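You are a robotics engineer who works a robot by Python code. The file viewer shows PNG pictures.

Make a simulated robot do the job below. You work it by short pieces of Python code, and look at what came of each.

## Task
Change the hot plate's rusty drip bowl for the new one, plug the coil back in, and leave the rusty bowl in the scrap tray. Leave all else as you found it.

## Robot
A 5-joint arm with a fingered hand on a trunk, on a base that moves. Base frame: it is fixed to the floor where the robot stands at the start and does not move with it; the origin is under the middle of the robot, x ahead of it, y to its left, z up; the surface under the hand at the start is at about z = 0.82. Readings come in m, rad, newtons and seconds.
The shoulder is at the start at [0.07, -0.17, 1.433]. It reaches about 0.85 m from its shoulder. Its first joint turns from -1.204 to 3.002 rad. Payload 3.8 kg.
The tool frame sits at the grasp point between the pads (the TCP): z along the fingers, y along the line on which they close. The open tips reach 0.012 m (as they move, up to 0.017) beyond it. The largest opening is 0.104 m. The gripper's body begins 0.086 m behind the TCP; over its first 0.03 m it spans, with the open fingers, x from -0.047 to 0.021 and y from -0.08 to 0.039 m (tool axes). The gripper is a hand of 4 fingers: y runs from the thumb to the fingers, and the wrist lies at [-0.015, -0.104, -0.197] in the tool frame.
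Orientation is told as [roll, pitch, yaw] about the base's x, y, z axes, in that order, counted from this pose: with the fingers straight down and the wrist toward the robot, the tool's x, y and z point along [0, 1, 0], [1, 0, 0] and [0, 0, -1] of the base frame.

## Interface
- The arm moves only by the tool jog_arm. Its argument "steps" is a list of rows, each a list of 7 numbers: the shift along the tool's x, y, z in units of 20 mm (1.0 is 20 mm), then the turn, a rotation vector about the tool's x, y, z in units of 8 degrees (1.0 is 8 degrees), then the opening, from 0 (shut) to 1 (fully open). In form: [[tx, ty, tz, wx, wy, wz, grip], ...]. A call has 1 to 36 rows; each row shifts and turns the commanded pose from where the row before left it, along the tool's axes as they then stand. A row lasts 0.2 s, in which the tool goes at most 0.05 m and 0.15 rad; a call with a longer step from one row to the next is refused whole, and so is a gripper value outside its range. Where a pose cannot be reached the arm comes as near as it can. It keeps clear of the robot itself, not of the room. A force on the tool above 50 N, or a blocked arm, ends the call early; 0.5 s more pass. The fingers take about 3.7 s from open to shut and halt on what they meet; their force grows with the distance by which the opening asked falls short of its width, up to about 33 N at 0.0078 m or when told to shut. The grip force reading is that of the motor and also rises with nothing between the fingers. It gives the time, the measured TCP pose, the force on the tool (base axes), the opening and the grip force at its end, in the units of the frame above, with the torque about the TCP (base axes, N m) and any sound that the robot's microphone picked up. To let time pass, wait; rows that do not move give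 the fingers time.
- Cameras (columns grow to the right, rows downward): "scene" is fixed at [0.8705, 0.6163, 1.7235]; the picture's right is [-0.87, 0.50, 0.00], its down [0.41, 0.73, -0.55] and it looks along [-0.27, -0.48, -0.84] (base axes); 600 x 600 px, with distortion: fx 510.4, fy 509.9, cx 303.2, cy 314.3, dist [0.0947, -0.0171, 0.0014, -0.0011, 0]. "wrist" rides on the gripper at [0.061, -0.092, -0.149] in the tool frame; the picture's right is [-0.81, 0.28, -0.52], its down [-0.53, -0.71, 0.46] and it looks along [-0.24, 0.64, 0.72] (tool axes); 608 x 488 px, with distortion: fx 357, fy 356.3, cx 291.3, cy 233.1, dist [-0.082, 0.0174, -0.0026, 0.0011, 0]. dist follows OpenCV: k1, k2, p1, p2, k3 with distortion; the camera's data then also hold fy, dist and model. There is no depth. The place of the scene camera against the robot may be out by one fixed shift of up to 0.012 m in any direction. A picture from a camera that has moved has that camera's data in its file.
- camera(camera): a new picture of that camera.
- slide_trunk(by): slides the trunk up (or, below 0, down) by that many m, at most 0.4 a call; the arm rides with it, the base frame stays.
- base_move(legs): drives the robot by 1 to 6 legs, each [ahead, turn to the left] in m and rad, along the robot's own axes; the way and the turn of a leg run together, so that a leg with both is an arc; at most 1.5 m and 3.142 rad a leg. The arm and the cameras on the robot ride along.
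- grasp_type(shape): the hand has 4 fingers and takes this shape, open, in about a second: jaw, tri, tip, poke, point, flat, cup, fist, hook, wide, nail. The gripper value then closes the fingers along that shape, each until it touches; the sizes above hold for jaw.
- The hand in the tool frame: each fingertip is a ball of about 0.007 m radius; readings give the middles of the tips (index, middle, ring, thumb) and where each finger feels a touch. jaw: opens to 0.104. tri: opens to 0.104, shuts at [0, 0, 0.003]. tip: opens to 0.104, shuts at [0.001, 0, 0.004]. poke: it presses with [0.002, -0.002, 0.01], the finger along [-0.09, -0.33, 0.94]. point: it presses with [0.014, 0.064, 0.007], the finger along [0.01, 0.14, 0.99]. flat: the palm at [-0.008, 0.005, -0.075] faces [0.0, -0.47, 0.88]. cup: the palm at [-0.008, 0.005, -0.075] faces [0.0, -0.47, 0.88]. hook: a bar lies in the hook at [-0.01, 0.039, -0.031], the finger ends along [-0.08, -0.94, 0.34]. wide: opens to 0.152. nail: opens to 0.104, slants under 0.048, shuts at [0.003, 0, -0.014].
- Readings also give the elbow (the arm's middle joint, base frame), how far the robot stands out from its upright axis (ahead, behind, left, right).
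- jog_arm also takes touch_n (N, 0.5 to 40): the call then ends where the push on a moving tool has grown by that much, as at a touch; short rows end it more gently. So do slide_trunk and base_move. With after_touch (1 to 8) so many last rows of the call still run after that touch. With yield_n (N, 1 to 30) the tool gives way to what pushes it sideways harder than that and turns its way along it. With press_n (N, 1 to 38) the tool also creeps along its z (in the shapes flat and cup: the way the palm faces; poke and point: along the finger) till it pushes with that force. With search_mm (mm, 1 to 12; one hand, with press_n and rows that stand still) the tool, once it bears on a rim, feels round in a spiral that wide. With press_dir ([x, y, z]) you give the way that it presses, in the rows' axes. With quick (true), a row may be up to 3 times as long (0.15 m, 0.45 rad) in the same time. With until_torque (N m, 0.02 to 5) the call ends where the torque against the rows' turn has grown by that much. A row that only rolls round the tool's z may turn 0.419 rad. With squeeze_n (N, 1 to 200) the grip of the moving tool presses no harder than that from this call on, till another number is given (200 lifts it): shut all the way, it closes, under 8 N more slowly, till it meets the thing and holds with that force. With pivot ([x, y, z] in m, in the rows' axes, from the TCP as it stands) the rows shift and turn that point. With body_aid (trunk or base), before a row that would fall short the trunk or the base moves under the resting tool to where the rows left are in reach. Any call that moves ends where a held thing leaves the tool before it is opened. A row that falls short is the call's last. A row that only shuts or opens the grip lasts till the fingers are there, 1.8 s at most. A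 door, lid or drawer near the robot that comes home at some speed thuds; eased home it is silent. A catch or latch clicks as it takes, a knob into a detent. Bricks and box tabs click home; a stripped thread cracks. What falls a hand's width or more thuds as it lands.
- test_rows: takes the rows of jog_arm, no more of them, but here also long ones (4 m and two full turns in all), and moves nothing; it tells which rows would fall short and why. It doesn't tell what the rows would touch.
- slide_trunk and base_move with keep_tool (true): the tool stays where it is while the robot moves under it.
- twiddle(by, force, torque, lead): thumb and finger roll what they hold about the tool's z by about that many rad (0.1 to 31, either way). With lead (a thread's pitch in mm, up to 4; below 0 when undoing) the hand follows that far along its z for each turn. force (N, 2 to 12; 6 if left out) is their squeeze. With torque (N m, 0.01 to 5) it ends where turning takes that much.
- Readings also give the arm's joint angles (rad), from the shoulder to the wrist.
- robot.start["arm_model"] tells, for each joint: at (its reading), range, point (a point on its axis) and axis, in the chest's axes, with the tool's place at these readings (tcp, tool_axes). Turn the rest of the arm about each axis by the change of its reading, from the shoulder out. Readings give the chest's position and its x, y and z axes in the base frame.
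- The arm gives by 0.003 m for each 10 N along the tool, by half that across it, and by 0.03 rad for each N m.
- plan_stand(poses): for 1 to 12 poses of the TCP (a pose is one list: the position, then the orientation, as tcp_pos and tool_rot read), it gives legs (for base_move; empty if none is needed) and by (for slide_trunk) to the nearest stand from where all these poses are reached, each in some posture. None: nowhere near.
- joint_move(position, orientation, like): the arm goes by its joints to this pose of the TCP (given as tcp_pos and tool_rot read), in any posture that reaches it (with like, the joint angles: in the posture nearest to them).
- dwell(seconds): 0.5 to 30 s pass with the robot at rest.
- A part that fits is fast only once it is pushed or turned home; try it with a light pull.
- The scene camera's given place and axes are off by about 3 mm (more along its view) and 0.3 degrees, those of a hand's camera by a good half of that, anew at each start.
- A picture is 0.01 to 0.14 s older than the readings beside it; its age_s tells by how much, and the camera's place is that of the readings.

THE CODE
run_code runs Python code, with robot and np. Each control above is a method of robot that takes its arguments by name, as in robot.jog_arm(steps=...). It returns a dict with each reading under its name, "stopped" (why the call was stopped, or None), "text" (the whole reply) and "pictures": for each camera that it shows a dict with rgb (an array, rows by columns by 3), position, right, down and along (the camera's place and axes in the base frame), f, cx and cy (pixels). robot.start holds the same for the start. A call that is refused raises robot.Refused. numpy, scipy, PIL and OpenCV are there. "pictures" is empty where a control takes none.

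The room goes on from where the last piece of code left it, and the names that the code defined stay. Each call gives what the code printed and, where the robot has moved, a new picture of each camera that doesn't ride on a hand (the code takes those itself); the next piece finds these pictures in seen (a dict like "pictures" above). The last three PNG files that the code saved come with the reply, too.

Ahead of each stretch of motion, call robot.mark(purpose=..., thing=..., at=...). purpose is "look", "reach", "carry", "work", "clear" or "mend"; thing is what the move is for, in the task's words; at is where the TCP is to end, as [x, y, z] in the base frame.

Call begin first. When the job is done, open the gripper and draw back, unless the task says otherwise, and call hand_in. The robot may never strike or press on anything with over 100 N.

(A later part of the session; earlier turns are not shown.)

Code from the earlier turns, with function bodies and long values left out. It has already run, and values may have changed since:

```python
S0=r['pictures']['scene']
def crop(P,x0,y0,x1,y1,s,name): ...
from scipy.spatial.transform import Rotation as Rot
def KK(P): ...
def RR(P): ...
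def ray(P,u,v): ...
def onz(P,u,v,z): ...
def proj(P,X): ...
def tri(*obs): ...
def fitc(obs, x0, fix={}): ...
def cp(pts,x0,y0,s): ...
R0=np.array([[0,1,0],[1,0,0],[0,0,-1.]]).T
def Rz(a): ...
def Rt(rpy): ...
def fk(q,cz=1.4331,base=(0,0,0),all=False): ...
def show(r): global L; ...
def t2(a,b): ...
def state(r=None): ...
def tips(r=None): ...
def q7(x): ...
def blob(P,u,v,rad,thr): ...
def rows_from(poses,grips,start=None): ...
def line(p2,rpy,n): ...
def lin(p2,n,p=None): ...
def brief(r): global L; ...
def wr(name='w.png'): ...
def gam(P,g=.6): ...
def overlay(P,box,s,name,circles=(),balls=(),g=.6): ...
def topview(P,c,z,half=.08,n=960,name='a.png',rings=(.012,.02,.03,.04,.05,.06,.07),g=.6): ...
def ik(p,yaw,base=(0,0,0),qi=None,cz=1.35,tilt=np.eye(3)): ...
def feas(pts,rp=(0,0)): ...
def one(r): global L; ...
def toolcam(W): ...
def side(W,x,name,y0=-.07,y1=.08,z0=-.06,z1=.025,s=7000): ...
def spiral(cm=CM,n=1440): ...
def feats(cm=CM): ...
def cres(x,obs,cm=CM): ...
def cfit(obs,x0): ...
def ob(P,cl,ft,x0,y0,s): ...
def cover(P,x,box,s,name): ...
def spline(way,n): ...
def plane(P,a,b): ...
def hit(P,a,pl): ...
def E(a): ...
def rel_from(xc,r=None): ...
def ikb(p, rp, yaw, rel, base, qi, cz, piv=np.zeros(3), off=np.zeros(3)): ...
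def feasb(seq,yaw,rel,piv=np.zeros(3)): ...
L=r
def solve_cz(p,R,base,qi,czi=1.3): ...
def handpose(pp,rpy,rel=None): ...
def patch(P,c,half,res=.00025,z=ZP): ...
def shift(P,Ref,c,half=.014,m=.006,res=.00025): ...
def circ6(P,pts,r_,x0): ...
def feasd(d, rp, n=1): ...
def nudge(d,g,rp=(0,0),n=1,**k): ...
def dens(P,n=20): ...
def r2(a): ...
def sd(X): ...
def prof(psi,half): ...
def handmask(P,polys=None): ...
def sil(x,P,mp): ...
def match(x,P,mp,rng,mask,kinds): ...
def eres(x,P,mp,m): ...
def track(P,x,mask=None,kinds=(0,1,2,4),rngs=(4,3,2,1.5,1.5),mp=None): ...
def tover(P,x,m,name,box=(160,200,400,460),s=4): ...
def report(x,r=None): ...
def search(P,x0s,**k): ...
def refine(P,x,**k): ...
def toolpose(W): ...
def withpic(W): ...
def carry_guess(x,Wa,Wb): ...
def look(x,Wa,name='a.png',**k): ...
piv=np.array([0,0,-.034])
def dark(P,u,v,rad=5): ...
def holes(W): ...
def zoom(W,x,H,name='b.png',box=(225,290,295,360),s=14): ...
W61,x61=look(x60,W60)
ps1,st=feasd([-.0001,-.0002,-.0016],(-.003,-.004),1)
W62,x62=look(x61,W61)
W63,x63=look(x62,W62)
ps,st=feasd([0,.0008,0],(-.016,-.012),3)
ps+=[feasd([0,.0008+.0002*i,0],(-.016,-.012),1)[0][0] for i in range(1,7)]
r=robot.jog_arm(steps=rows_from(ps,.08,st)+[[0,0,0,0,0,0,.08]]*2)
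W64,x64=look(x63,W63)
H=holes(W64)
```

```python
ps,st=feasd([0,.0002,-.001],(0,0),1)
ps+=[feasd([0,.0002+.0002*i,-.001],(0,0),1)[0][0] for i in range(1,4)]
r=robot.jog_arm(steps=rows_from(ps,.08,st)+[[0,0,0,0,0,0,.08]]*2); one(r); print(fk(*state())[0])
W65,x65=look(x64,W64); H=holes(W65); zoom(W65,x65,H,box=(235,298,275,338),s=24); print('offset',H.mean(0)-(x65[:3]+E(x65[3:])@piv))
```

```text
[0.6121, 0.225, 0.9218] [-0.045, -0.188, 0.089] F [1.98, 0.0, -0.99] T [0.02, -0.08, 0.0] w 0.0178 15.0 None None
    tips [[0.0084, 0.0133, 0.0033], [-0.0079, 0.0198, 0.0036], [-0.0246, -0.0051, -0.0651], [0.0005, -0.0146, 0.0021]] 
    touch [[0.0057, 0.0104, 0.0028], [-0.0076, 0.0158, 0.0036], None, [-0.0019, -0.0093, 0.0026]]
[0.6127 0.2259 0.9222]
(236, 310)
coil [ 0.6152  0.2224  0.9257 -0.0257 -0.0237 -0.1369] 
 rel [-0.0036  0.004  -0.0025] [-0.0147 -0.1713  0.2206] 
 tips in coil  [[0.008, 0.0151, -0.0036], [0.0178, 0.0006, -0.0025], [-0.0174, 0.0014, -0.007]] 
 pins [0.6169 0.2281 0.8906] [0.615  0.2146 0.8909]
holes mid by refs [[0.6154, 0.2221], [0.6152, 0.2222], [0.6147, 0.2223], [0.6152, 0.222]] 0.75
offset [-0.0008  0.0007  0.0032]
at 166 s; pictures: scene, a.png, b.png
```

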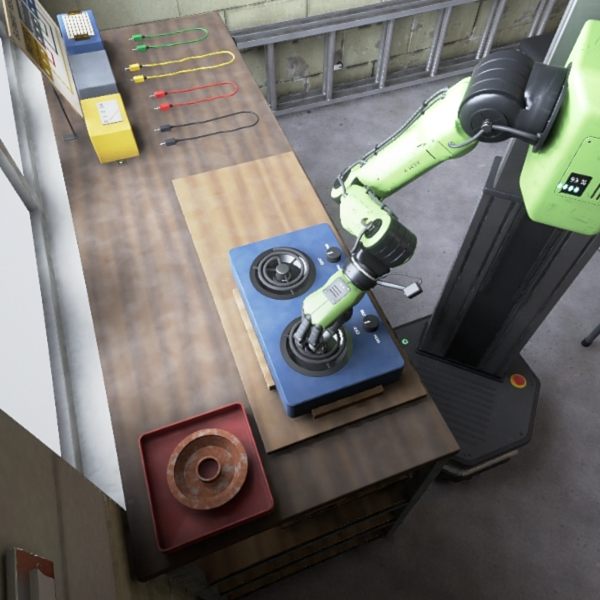

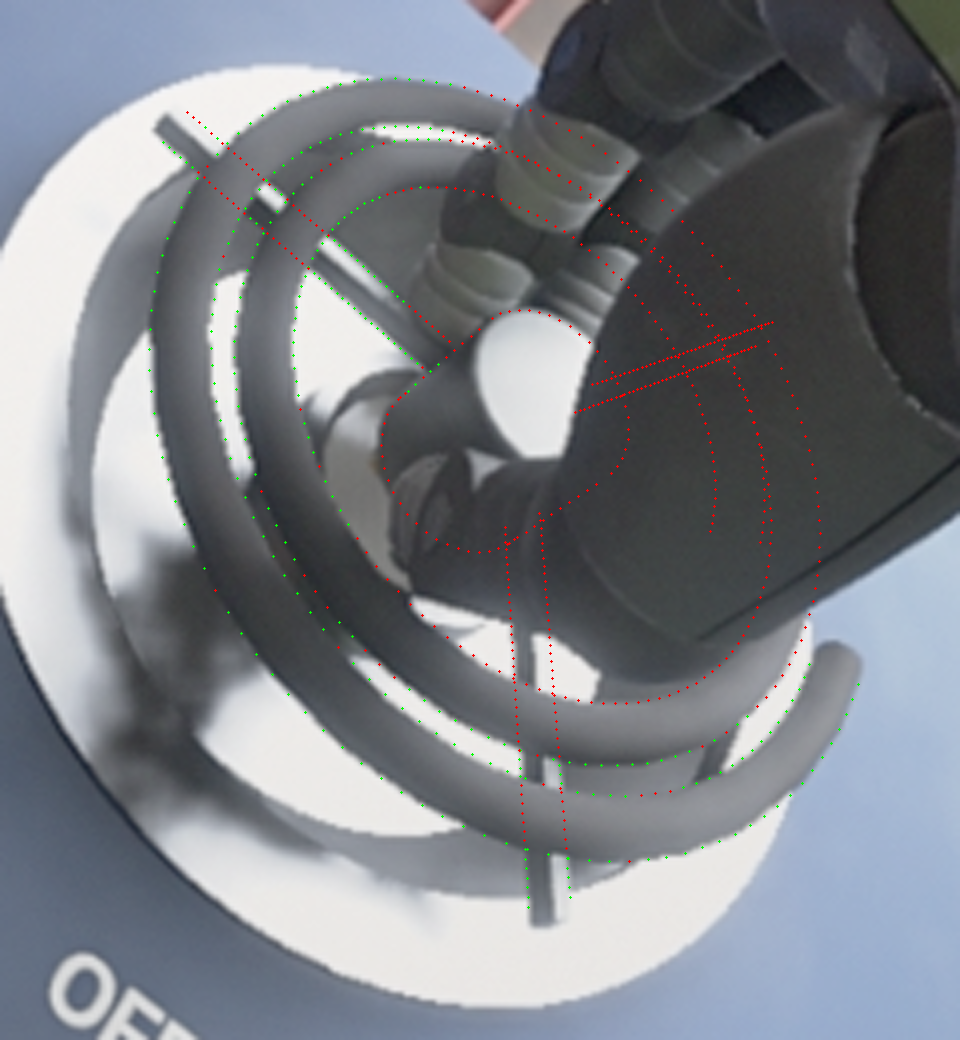

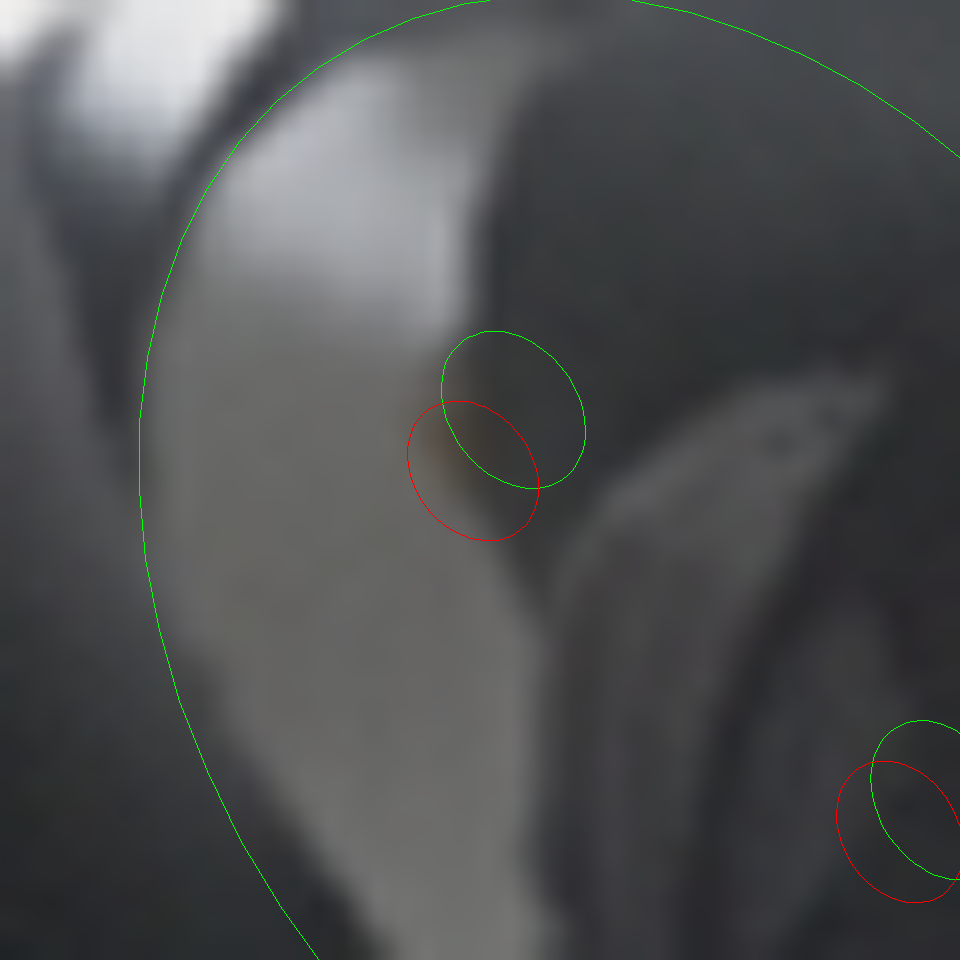

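```python
robot.mark(purpose='work',thing='coil',at=[.612,.225,.911])
nudge([.0003,-.0002,-.005],.08,rp=(.014,.012),n=3,touch_n=8)
if not L['stopped'] and 'snap' not in L['text']:
    r=robot.slide_trunk(by=-.008,touch_n=11); one(r)
print(fk(*state())[0])
W66,x66=look(x65,W65)
S=robot.camera(camera='scene')['pictures']['scene']; crop(gam(S),270,290,362,385,10,'b.png')
```

```text
[0.6131, 0.2261, 0.9158] [-0.036, -0.175, 0.069] F [0.8, 0.5, -0.7] T [-0.01, -0.01, 0.0] w 0.0178 15.4 None None
    tips [[0.0084, 0.0133, 0.0033], [-0.0079, 0.0198, 0.0036], [-0.0246, -0.0051, -0.0651], [0.0005, -0.0146, 0.0021]] 
    touch [[0.0064, 0.0105, 0.0027], [-0.0084, 0.0153, 0.0033], None, [-0.0018, -0.0092, 0.0036]]
[0.6125, 0.2265, 0.9144] [-0.03, -0.174, 0.07] F [3.5, -1.6, 1.5] T [0.0, -0.01, 0.02] w 0.0186 15.0 None the force on the tool changed by as much as was asked; the commanded pose is now the measured one
    tips [[0.0084, 0.0133, 0.0033], [-0.0074, 0.0211, 0.0035], [-0.0246, -0.0051, -0.0651], [-0.0005, -0.0132, 0.0012]] 
    touch [[0.007, 0.0099, 0.0027], [-0.0076, 0.0166, 0.0026], None, [-0.0017, -0.0102, 0.004]]
[0.6112 0.2266 0.9143]
(226, 299)
coil [ 0.6163  0.2203  0.9179 -0.027  -0.0062 -0.1248] 
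 rel [-0.0043  0.0048 -0.0026] [-0.004  -0.1751  0.1914] 
 tips in coil  [[0.0075, 0.0156, -0.0036], [0.0181, 0.0016, -0.0024], [-0.0168, 0.0019, -0.0061]] 
 pins [0.6172 0.2261 0.8828] [0.6155 0.2126 0.8831]
at 168 s; pictures: scene, a.png, b.png
```

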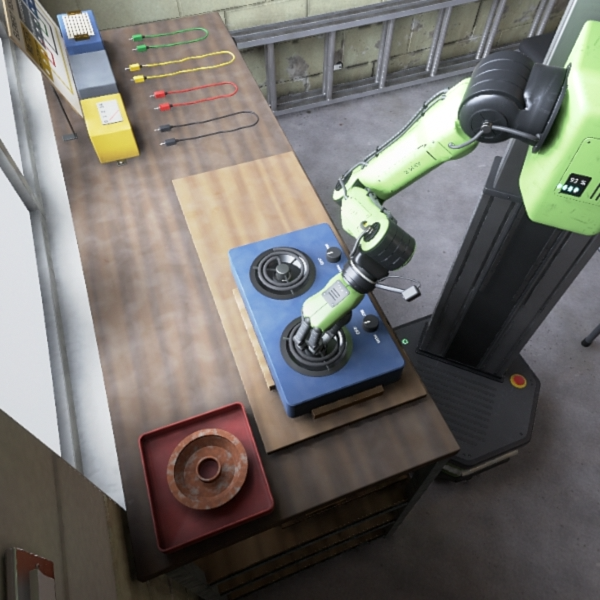

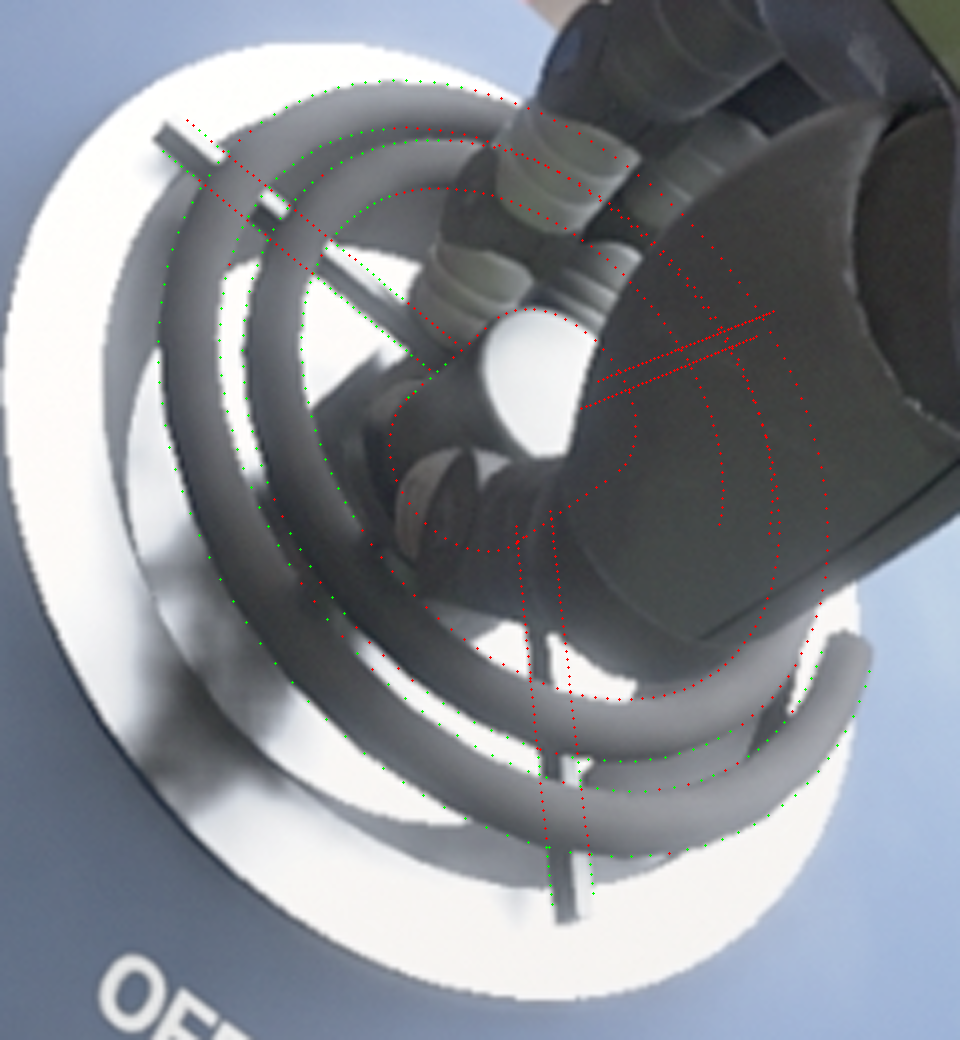

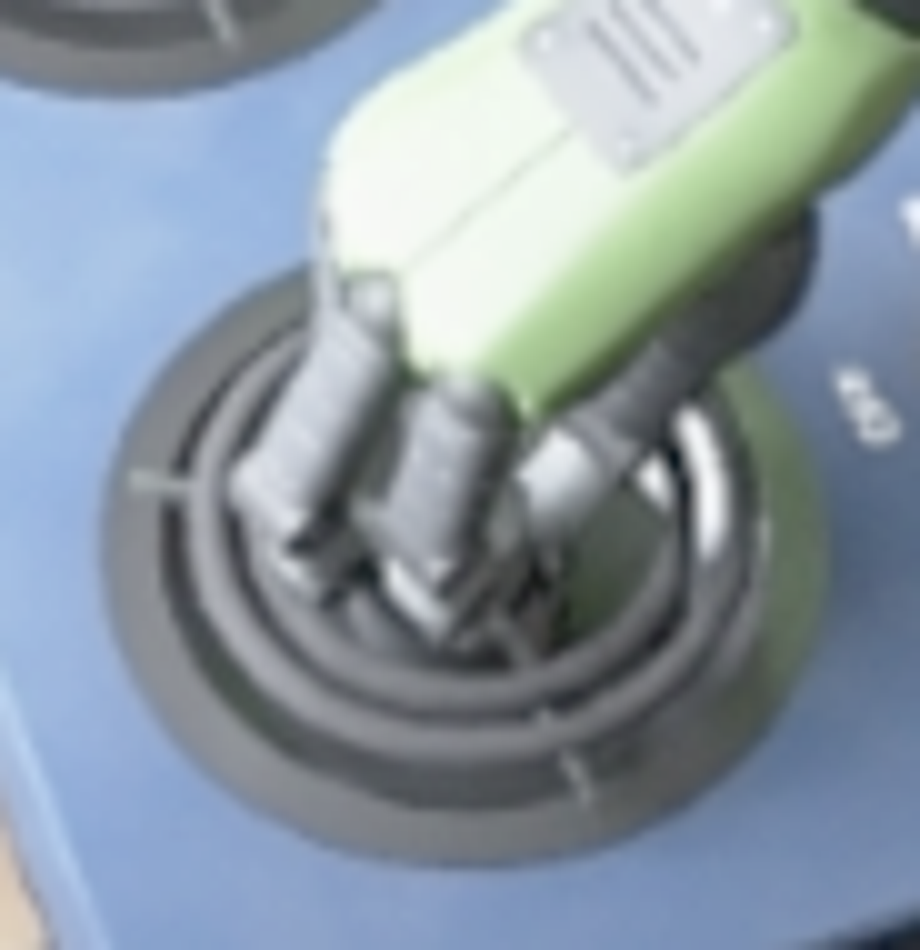

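```python
robot.mark(purpose='work',thing='coil',at=[.6128,.2255,.911])
ps,st=feasd([.0005,-.0009,-.004],(.022,.003),4)
r=robot.jog_arm(steps=rows_from(ps,.08,st)+[[0,0,0,0,0,0,.08]]*2,squeeze_n=22); one(r); print(fk(*state())[0])
W67,x67=look(x66,W66)
```

```text
[0.612, 0.2259, 0.9136] [-0.011, -0.171, 0.045] F [2.77, -4.25, 11.97] T [-0.03, 0.03, 0.01] w 0.0171 22.1 None None
    tips [[0.0072, 0.0127, 0.0043], [-0.0074, 0.0211, 0.0035], [-0.0246, -0.0051, -0.0651], [-0.0019, -0.0127, 0.0023]] 
    touch [[0.0062, 0.0103, 0.004], [-0.0076, 0.0168, 0.0029], None, [-0.001, -0.0113, 0.0057]]
[0.613  0.227  0.9138]
(217, 301)
coil [ 0.6169  0.2219  0.9182 -0.0115 -0.0066 -0.1305] 
 rel [-0.0048  0.0053 -0.0027] [ 0.0016 -0.1719  0.1741] 
 tips in coil  [[0.007, 0.0147, -0.0048], [0.0175, 0.0017, -0.0026], [-0.0164, 0.0013, -0.0072]] 
 pins [0.618  0.2282 0.8831] [0.6162 0.2147 0.8833]
at 169 s; pictures: scene, a.png
```

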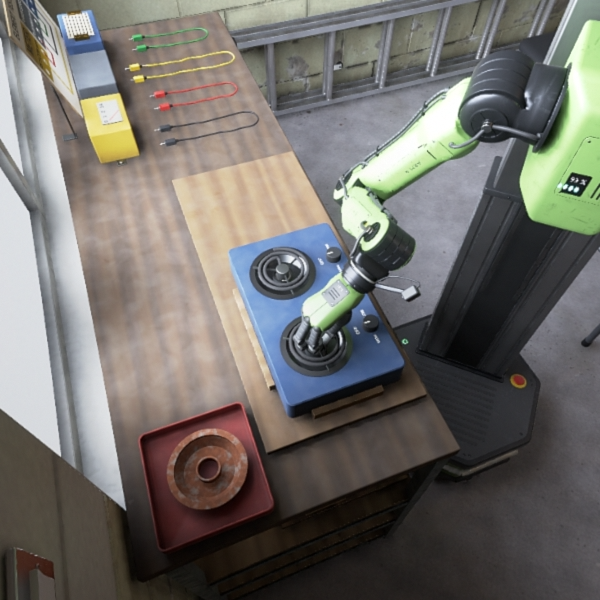

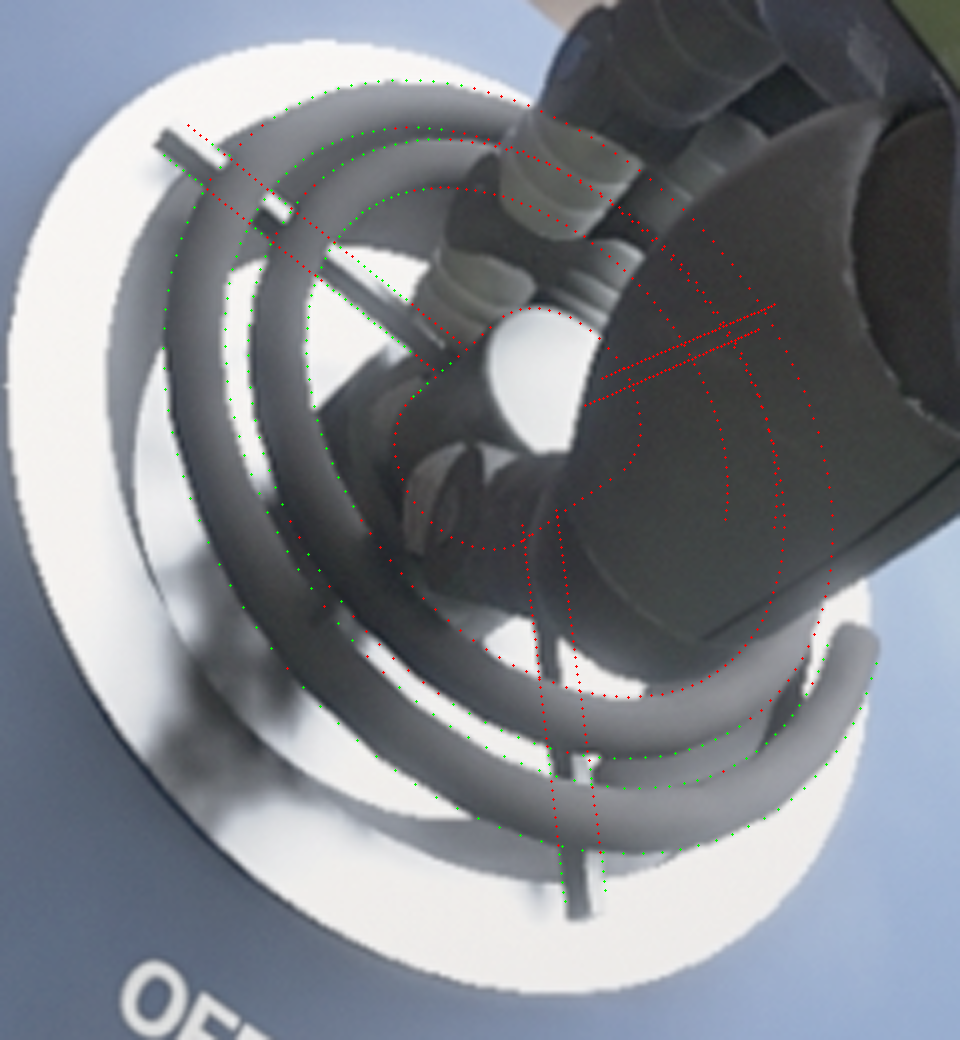

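```python
print(L['text'])
S=robot.camera(camera='scene')['pictures']['scene']
crop(gam(S),230,250,400,420,5,'s.png')
W68=wr('w.png')
```

```text
clock: 169.3
tcp_pos: [0.612, 0.2259, 0.9136]
tool_rot: [-0.011, -0.171, 0.045]
wrist_force: [3.6, -4.7, 11.2]
mean force: [2.77, -4.25, 11.97]
torque: [-0.03, 0.03, 0.01]
grip_width: 0.0171
gripper_force: 22.1
shape: tri
fingertips: [[0.0072, 0.0127, 0.0043], [-0.0074, 0.0211, 0.0035], [-0.0246, -0.0051, -0.0651], [-0.0019, -0.0127, 0.0023]]
touch: [[0.0062, 0.0103, 0.004], [-0.0076, 0.0168, 0.0029], -, [-0.001, -0.0113, 0.0057]]
joint angles: [-0.154, 0.627, 0.0, 2.44, 0.0, -1.676, 0.902]
elbow: [0.3653, -0.0225, 0.9621]
joints allow a turn about the tool's z of: [0.0, 0.0]
trunk travel left (down, up): [-0.693, 0.247]
robot x, y, heading: [0.0981, 0.2384, 0.653]
stands out: [0.448, 0.272, 0.309, 0.444]
chest position: [0.0973, 0.2359, 1.2401]
chest axes: [[0.7945, 0.6072, 0.001], [-0.6072, 0.7945, 0.0002], [-0.0007, -0.0008, 1.0]]
at 169 s; pictures: s.png, w.png
```

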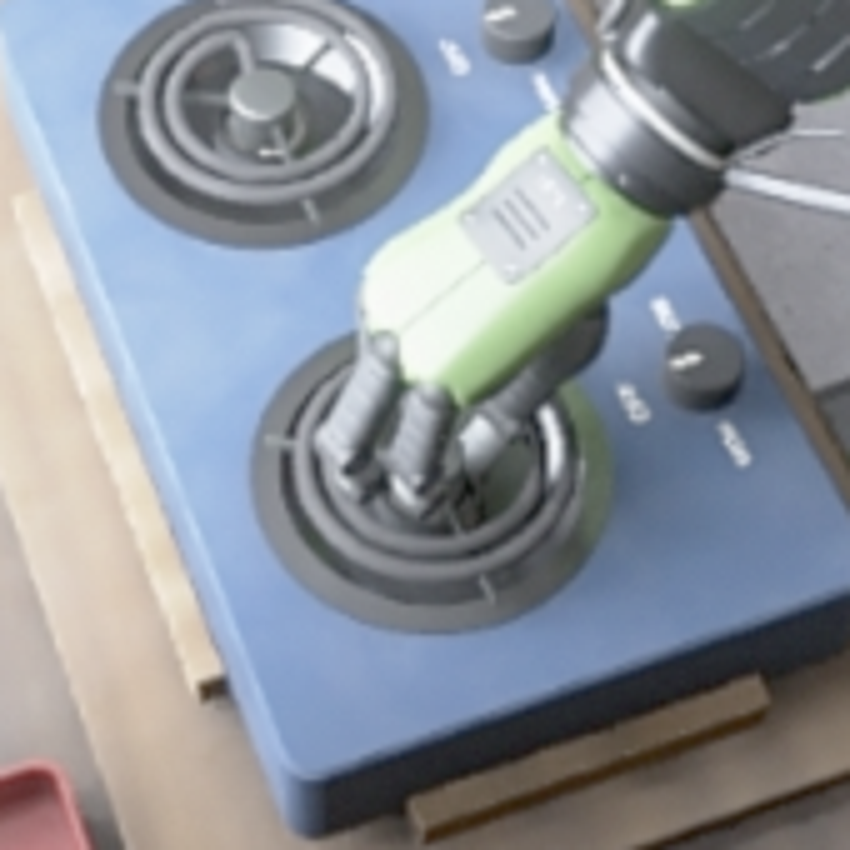

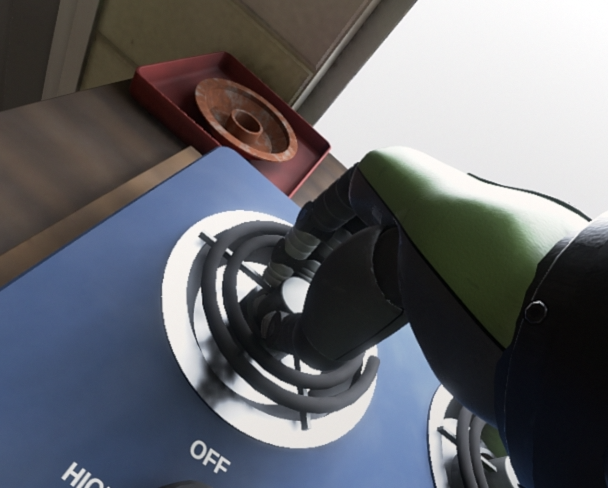

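```python
print(tips())
crop(gam(W68),160,200,390,455,4,'w.png')
crop(gam(S),270,290,362,385,10,'s.png')
crop(gam(S0),270,290,362,385,10,'s0.png')
```

```text
[[0.6249 0.2336 0.9114]
 [0.6337 0.2194 0.9138]
 [0.5969 0.2013 0.9771]
 [0.6    0.2234 0.9092]]
at 169 s; pictures: w.png, s.png, s0.png
```

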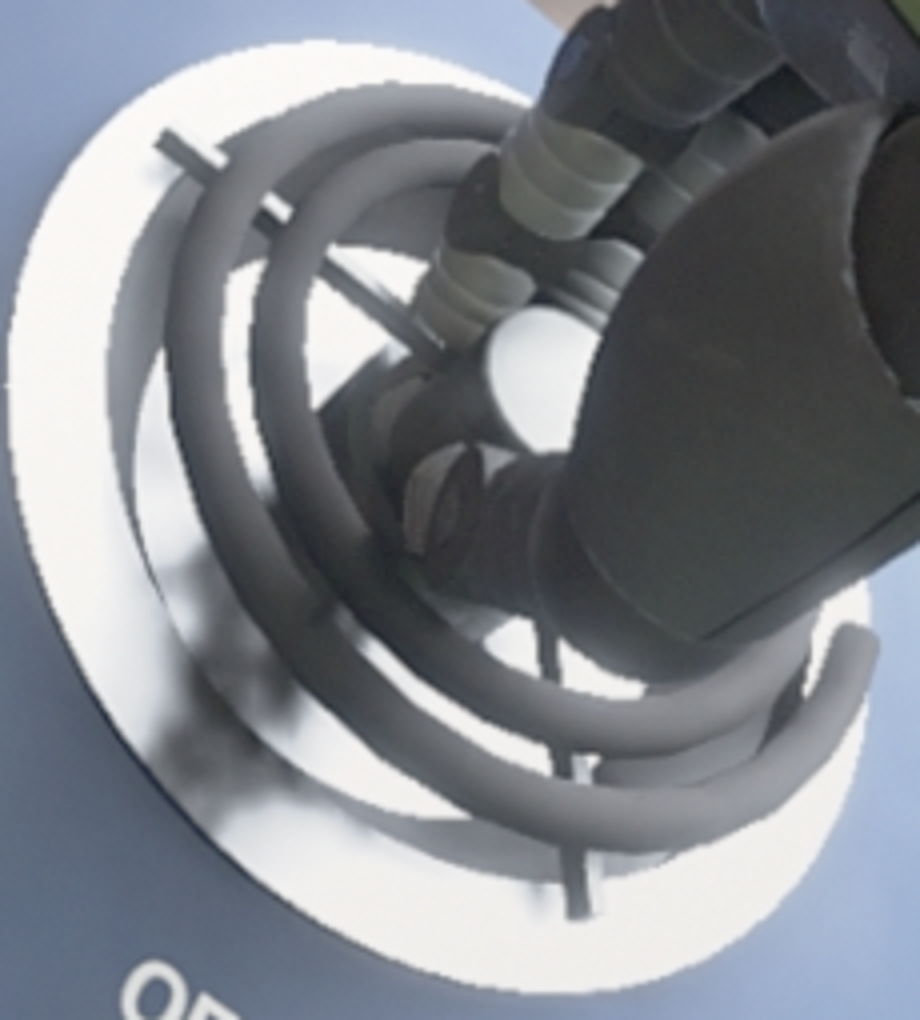

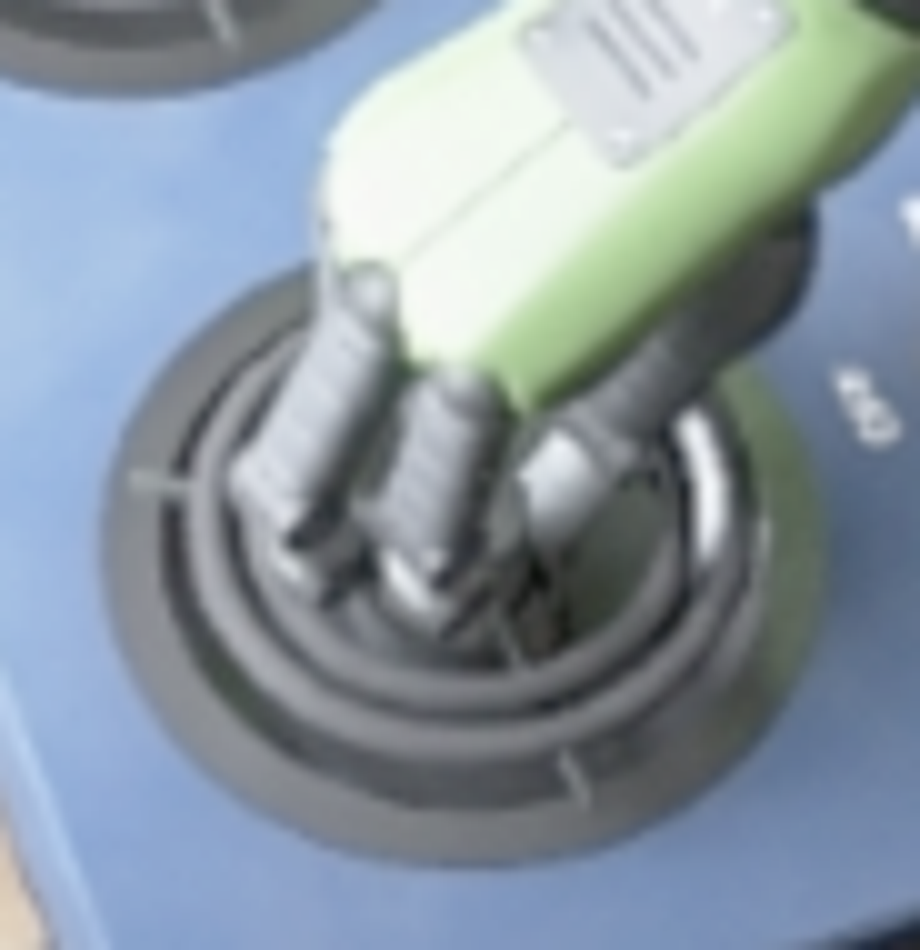

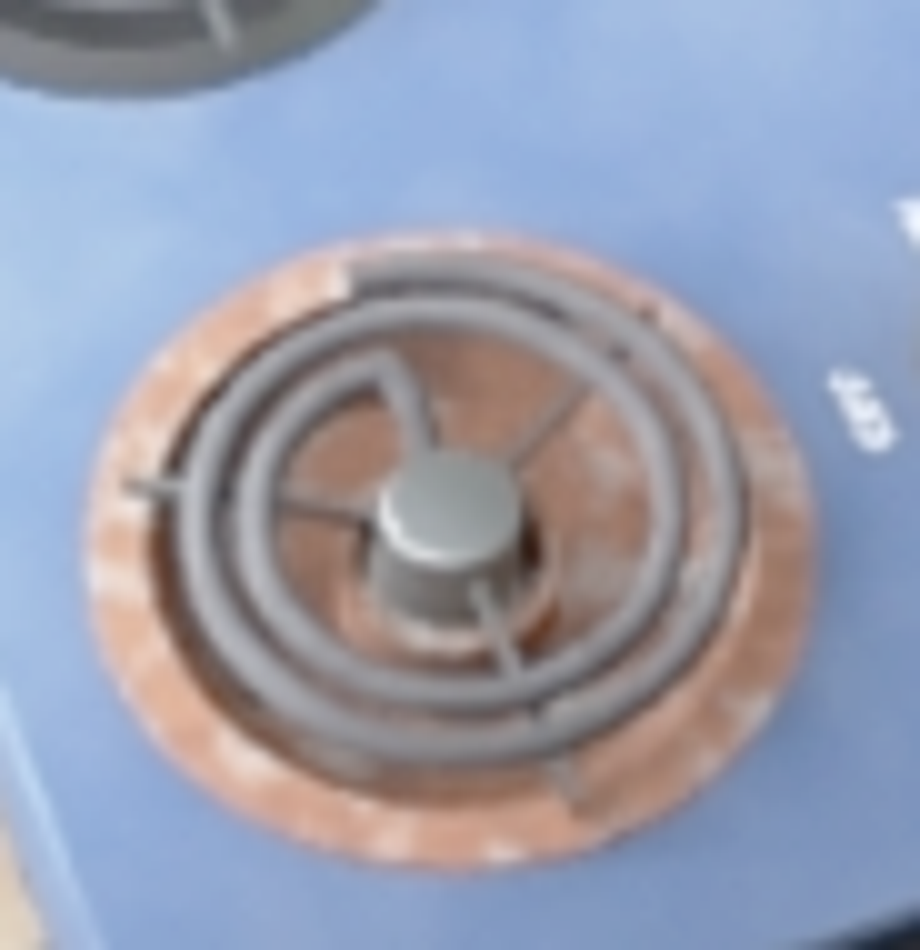

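```python
robot.mark(purpose='work',thing='coil',at=[0.6124,0.2252,0.9115])
r=nudge([0.0004,-0.0007,-0.003],0.08,n=4,touch_n=12)
print(r['text'][:400]); print(tips())
W69,x69=look(x67,W67)
```

```text
[0.6114, 0.2261, 0.9134] [-0.007, -0.173, 0.048] F [4.4, -4.2, 18.0] T [0.0, 0.12, 0.04] w 0.0175 21.8 None None
    tips [[0.0086, 0.0134, 0.0039], [-0.008, 0.022, 0.0037], [-0.0246, -0.0051, -0.0651], [-0.0009, -0.0125, 0.0015]] 
    touch [[0.0063, 0.0102, 0.0042], [-0.0081, 0.0178, 0.0027], None, [-0.0015, -0.0109, 0.0071]]
clock: 170.5
tcp_pos: [0.6114, 0.2261, 0.9134]
tool_rot: [-0.007, -0.173, 0.048]
wrist_force: [4.4, -4.2, 18.0]
torque: [0.0, 0.12, 0.04]
grip_width: 0.0175
gripper_force: 21.8
shape: tri
fingertips: [[0.0086, 0.0134, 0.0039], [-0.008, 0.022, 0.0037], [-0.0246, -0.0051, -0.0651], [-0.0009, -0.0125, 0.0015]]
touch: [[0.0063, 0.0102, 0.0042], [-0.0081, 0.0178, 0.0027], -, [-0.0015, -0.0109, 0.0071]]
[[0.6249 0.2353 0.9118]
 [0.6341 0.2192 0.9136]
 [0.5963 0.2012 0.9768]
 [0.5994 0.2246 0.9098]]
(212, 286)
coil [ 0.6163  0.2217  0.9175 -0.007  -0.0062 -0.1282] 
 rel [-0.0054  0.0052 -0.0029] [ 0.0016 -0.172   0.1743] 
 tips in coil  [[0.0067, 0.016, -0.0044], [0.0179, 0.0012, -0.0028], [-0.0171, 0.0022, -0.0065]] 
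 pins [0.6174 0.2282 0.8825] [0.6157 0.2147 0.8825]
at 171 s; pictures: scene, a.png
```

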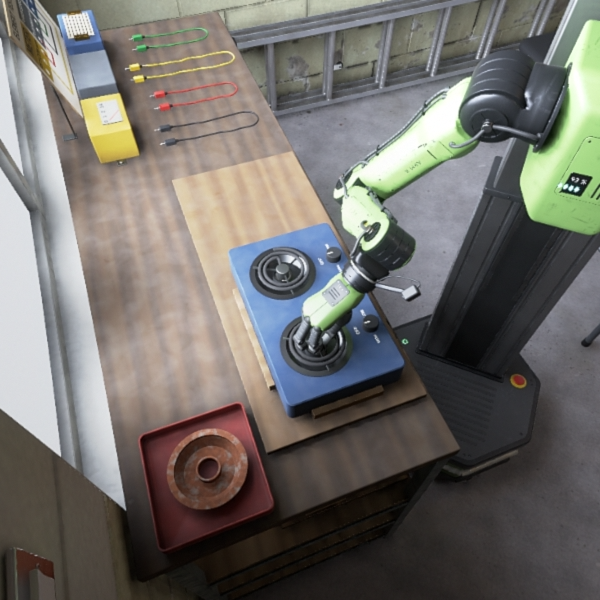

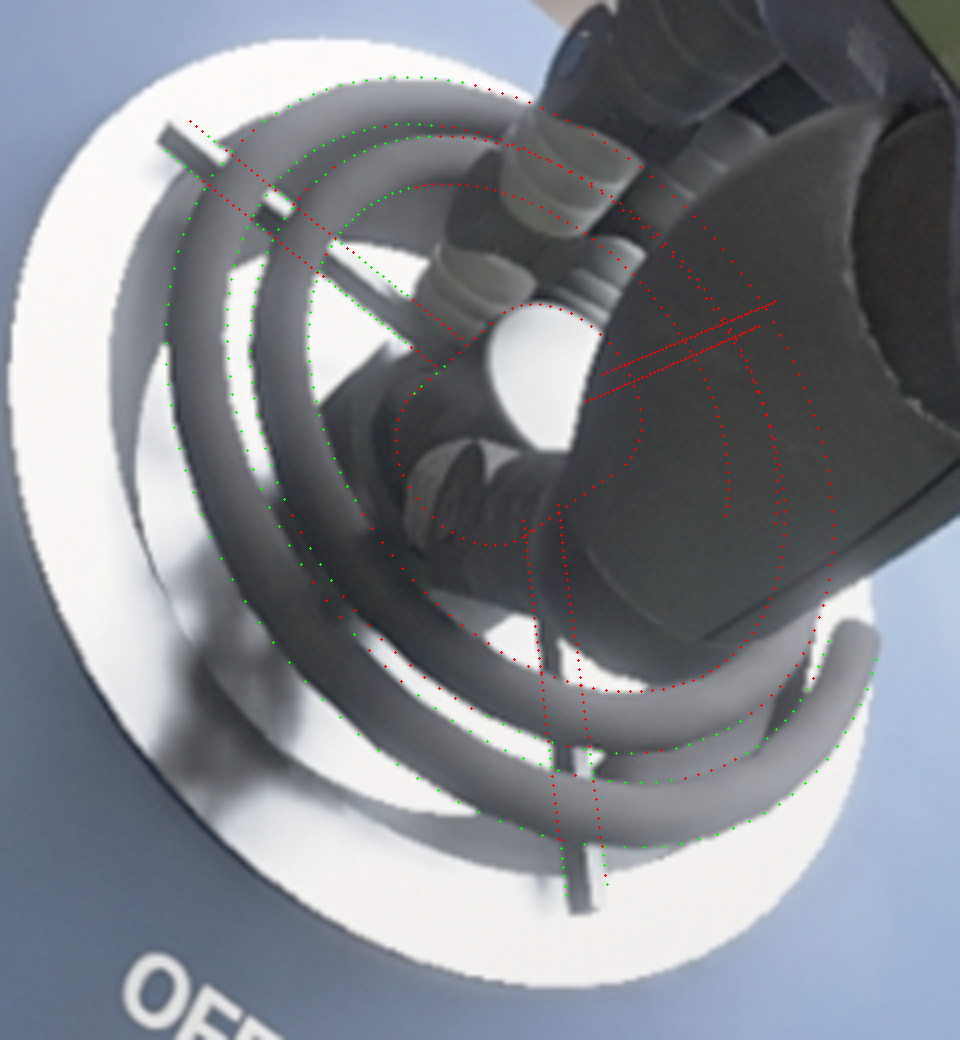

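```python
print([ (j['at'],j['range']) for j in robot.start['arm_model']['joints']] if 'joints' in robot.start['arm_model'] else robot.start['arm_model'])
for dp in (0,0.03,0.06,0.09):
    try:
        ps,st=feasd([0,0,0.003],(0,dp),1)
        print(dp,Rot.from_matrix(ps[0][1]@R0.T).as_euler('xyz'))
        print(robot.test_rows(steps=rows_from(ps,0.24,st))['text'])
    except AssertionError as e: print(dp,'no')
```

```text
{'at': [-0.92502, 1.70257, 0.0, 2.21674, 0.0, -0.64577, 1.70257], 'range': [[-1.15192, 2.96706], [-0.40143, 2.56563], [0.0, 0.0], [0.03491, 2.51327], [0.0, 0.0], [-2.00713, 2.00713], [-3.00197, 3.00197]], 'point': [[0.07, -0.1, 0.0001], [0.07, -0.1692, 0.0001], [0.0807, -0.2702, 0.0082], [0.1235, -0.5058, 0.0034], [0.1745, -0.4751, -0.0712], [0.255, -0.3602, -0.2033], [0.2881, -0.3602, -0.2472]], 'axis': [[0.0, -1.0, 0.0003], [-0.6019, 0.0002, 0.7986], [0.0, 0.0, 0.0], [0.7917, 0.1316, 0.5966], [0.0, 0.0, 0.0], [0.7917, 0.1316, 0.5966], [0.6019, -0.0001, -0.7986]], 'slides': [False, False, False, False, False, False, False], 'tcp': [0.3595, -0.3452, -0.4005], 'tool_axes': [[-0.0001, 1.0, -0.0002], [1.0, 0.0001, 0.0001], [0.0001, -0.0002, -1.0]]}
0 [-0.008  -0.1728  0.0393]
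every row is in reach
fingertips at the last pose, as now bent (base frame): [[0.628, 0.233, 0.908], [0.636, 0.218, 0.911], [0.599, 0.2, 0.973], [0.602, 0.223, 0.906]]
0.03 [-0.008  -0.1428 -0.003 ]
every row is in reach
fingertips at the last pose, as now bent (base frame): [[0.628, 0.233, 0.908], [0.636, 0.217, 0.91], [0.599, 0.2, 0.974], [0.602, 0.224, 0.906]]
0.06 [-0.008  -0.1128 -0.0453]
every row is in reach
fingertips at the last pose, as now bent (base frame): [[0.628, 0.232, 0.907], [0.635, 0.216, 0.909], [0.6, 0.201, 0.974], [0.602, 0.224, 0.907]]
0.09 [-0.008  -0.0828 -0.0887]
every row is in reach
fingertips at the last pose, as now bent (base frame): [[0.629, 0.232, 0.907], [0.635, 0.215, 0.909], [0.601, 0.201, 0.975], [0.602, 0.225, 0.907]]
at 171 s; pictures: scene
```

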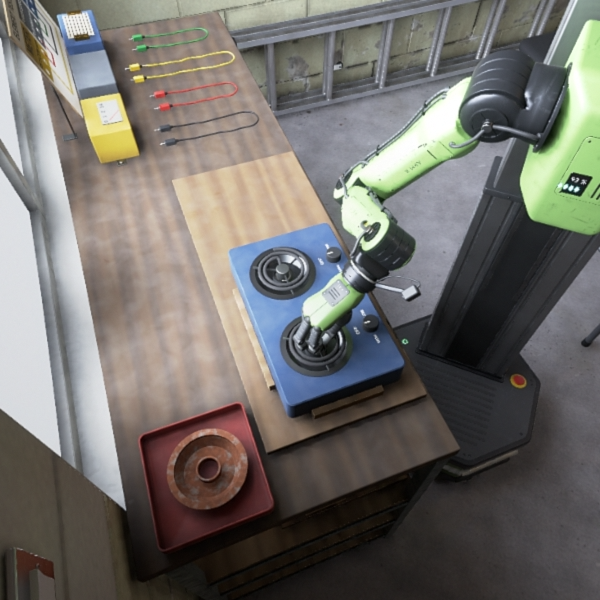

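```python
robot.mark(purpose='mend',thing='coil',at=[0.615,0.225,0.9173])
p1,st=feasd([0,0,0.005],(0,0),2)
p2,_=feasd([0.0005,0.0003,0.0077],(0,0.035),1)
p3,_=feasd([0.001,0.0006,0.0103],(0,0.07),1)
poses=p1+[p1[-1]]+p2+p3
rows=rows_from(poses,[0.08,0.08,0.27,0.27,0.27],st)
print(robot.test_rows(steps=rows)['text'])
r=robot.jog_arm(steps=rows); one(r); print(tips())
W70,x70=look(x69,W69)
```

```text
every row is in reach
fingertips at the last pose, as now bent (base frame): [[0.629, 0.232, 0.915], [0.636, 0.216, 0.917], [0.601, 0.202, 0.982], [0.603, 0.225, 0.914]]
[0.6144, 0.2248, 0.9175] [-0.011, -0.103, -0.073] F [-2.5, 1.7, 1.2] T [0.0, -0.01, -0.01] w 0.0314 0.1 None None
    tips [[0.0092, 0.0192, 0.0035], [-0.0088, 0.0267, 0.0048], [-0.0246, -0.0051, -0.0651], [-0.0024, -0.0196, 0.0022]] 
    touch [None, [-0.0099, 0.0369, 0.004], None, [-0.0013, -0.0316, -0.005]]
[[0.6345 0.2325 0.9159]
 [0.6407 0.214  0.9156]
 [0.6009 0.2018 0.982 ]
 [0.595  0.2238 0.9133]]
(233, 299)
coil [ 0.6173  0.2208  0.9167  0.0011  0.0373 -0.1768] 
 rel [-0.0044  0.0053  0.0012] [-0.0176 -0.1409  0.106 ] 
 tips in coil  [[0.0141, 0.0165, 0.0002], [0.0235, -0.0006, 0.0003], [-0.0231, 0.0009, -0.0037]] 
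 pins [0.6172 0.2278 0.8818] [0.6148 0.2144 0.8818]
at 173 s; pictures: scene, a.png
```

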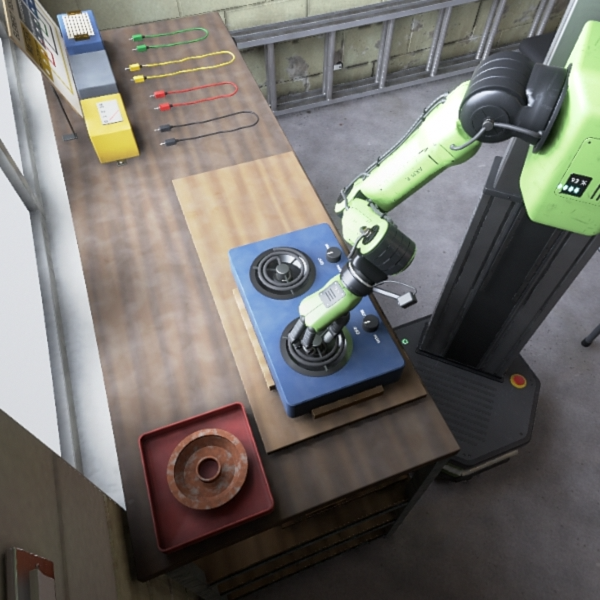

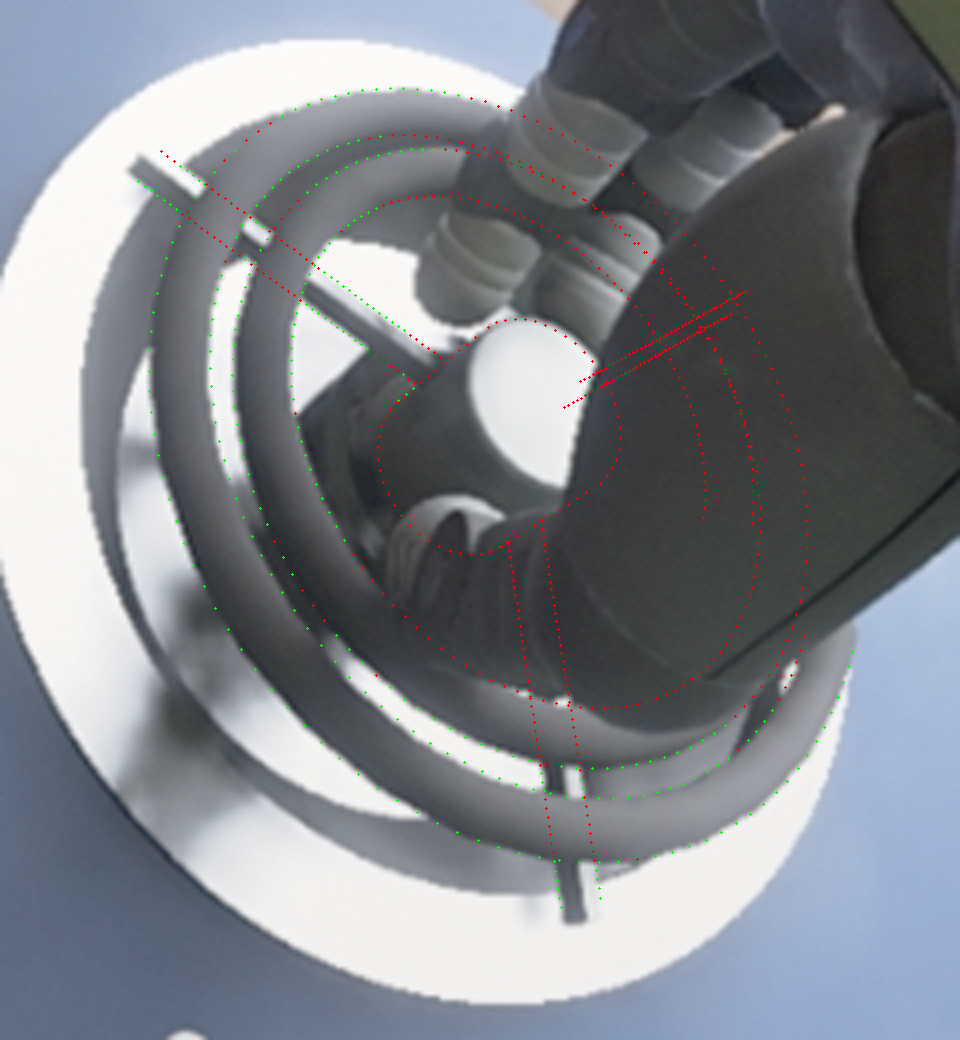

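```python
robot.mark(purpose='work',thing='coil',at=[0.614,0.225,0.9165])
p1,st=feasd([-0.0004,0.0,-0.001],(0,0),1)
rows=rows_from(p1+p1+p1,[0.21,0.08,0.08],st)
r=robot.jog_arm(steps=rows,squeeze_n=18); one(r); print(tips())
W71,x71=look(x70,W70)
```

```text
[0.6144, 0.226, 0.9174] [-0.011, -0.103, -0.071] F [2.12, 0.84, 1.13] T [-0.01, -0.08, 0.0] w 0.0171 18.3 None None
    tips [[0.0086, 0.0117, 0.0031], [-0.0093, 0.0201, 0.0042], [-0.0244, -0.0068, -0.0619], [0.0, -0.013, 0.0011]] 
    touch [[0.0054, 0.0094, 0.0028], [-0.0083, 0.0161, 0.0042], None, [-0.0012, -0.0098, 0.004]]
[[0.6269 0.2337 0.9154]
 [0.6341 0.2152 0.9154]
 [0.5996 0.2033 0.9785]
 [0.6016 0.2269 0.915 ]]
(237, 310)
coil [ 0.6166  0.2206  0.9167  0.0061  0.0106 -0.1864] 
 rel [-0.0029  0.0053  0.0006] [-0.0211 -0.1138  0.1163] 
 tips in coil  [[0.008, 0.0151, -0.0013], [0.0185, -0.0017, -0.0011], [-0.0156, 0.0038, -0.002]] 
 pins [0.6176 0.2275 0.8817] [0.6151 0.2142 0.8817]
at 174 s; pictures: scene, a.png
```

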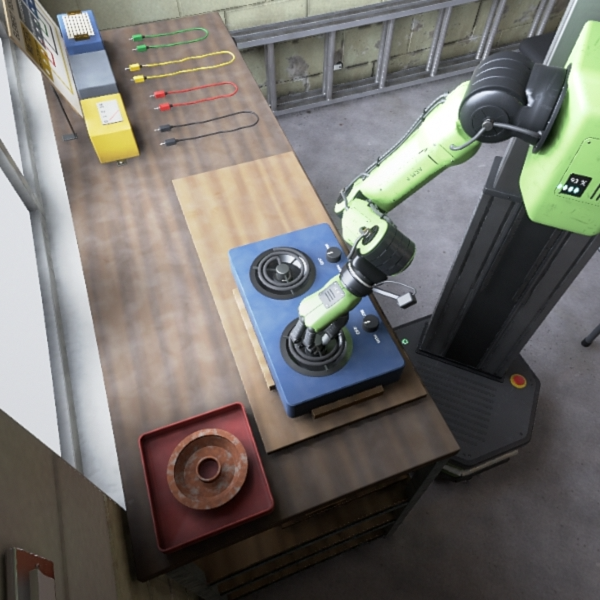

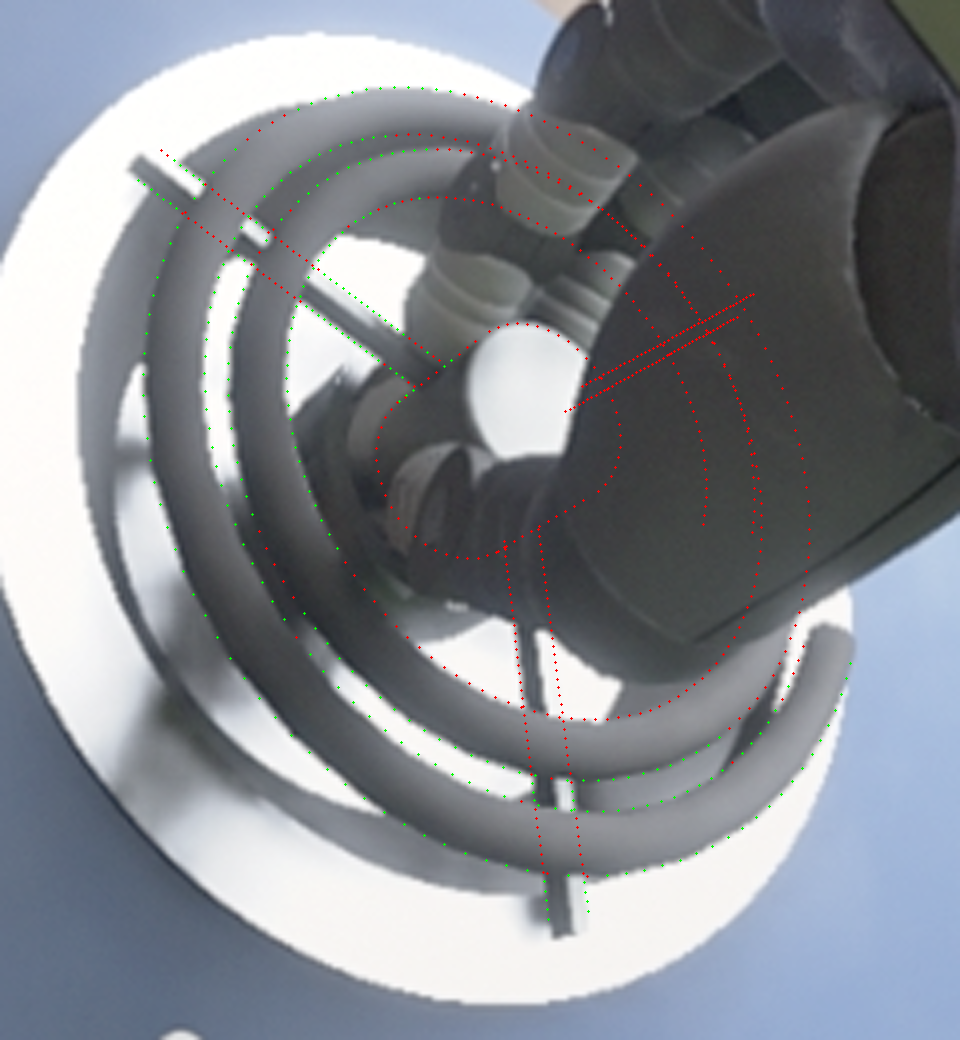

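```python
robot.mark(purpose='work',thing='coil',at=[0.6144,0.2255,0.9145])
r=nudge([0.0012,-0.0006,-0.0065],0.08,n=5,touch_n=14)
print(r['text'][:300]); print(tips())
W72,x72=look(x71,W71)
```

```text
[0.6159, 0.2263, 0.9163] [-0.01, -0.113, -0.059] F [1.1, 3.7, 9.9] T [-0.07, -0.19, 0.03] w 0.0166 18.5 snap None
    tips [[0.0087, 0.0107, 0.0041], [-0.0093, 0.0201, 0.0042], [-0.0244, -0.0053, -0.0659], [0.0013, -0.0137, 0.0014]] 
    touch [[0.0055, 0.0087, 0.0046], [-0.0077, 0.0158, 0.0036], None, [-0.0013, -0.009, 0.0028]]
clock: 175.7
tcp_pos: [0.6159, 0.2263, 0.9163]
tool_rot: [-0.01, -0.113, -0.059]
wrist_force: [1.1, 3.7, 9.9]
torque: [-0.07, -0.19, 0.03]
grip_width: 0.0166
gripper_force: 18.5
shape: tri
fingertips: [[0.0087, 0.0107, 0.0041], [-0.0093, 0.0201, 0.0042], [-0.0244, -0.0053, -0.0659], [0.0013, -0.0137
[[0.6275 0.2343 0.9133]
 [0.6357 0.2158 0.9145]
 [0.6018 0.2034 0.9814]
 [0.6025 0.2284 0.9134]]
(233, 311)
coil [ 0.6175  0.2211  0.9151  0.0041  0.0065 -0.1921] 
 rel [-0.0027  0.005   0.0003] [-0.0119 -0.1195  0.1297] 
 tips in coil  [[0.0072, 0.0151, -0.0026], [0.0188, -0.0016, -0.0014], [-0.0162, 0.0046, -0.0027]] 
 pins [0.6186 0.2279 0.8802] [0.616  0.2146 0.8801]
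at 176 s; pictures: scene, a.png
```

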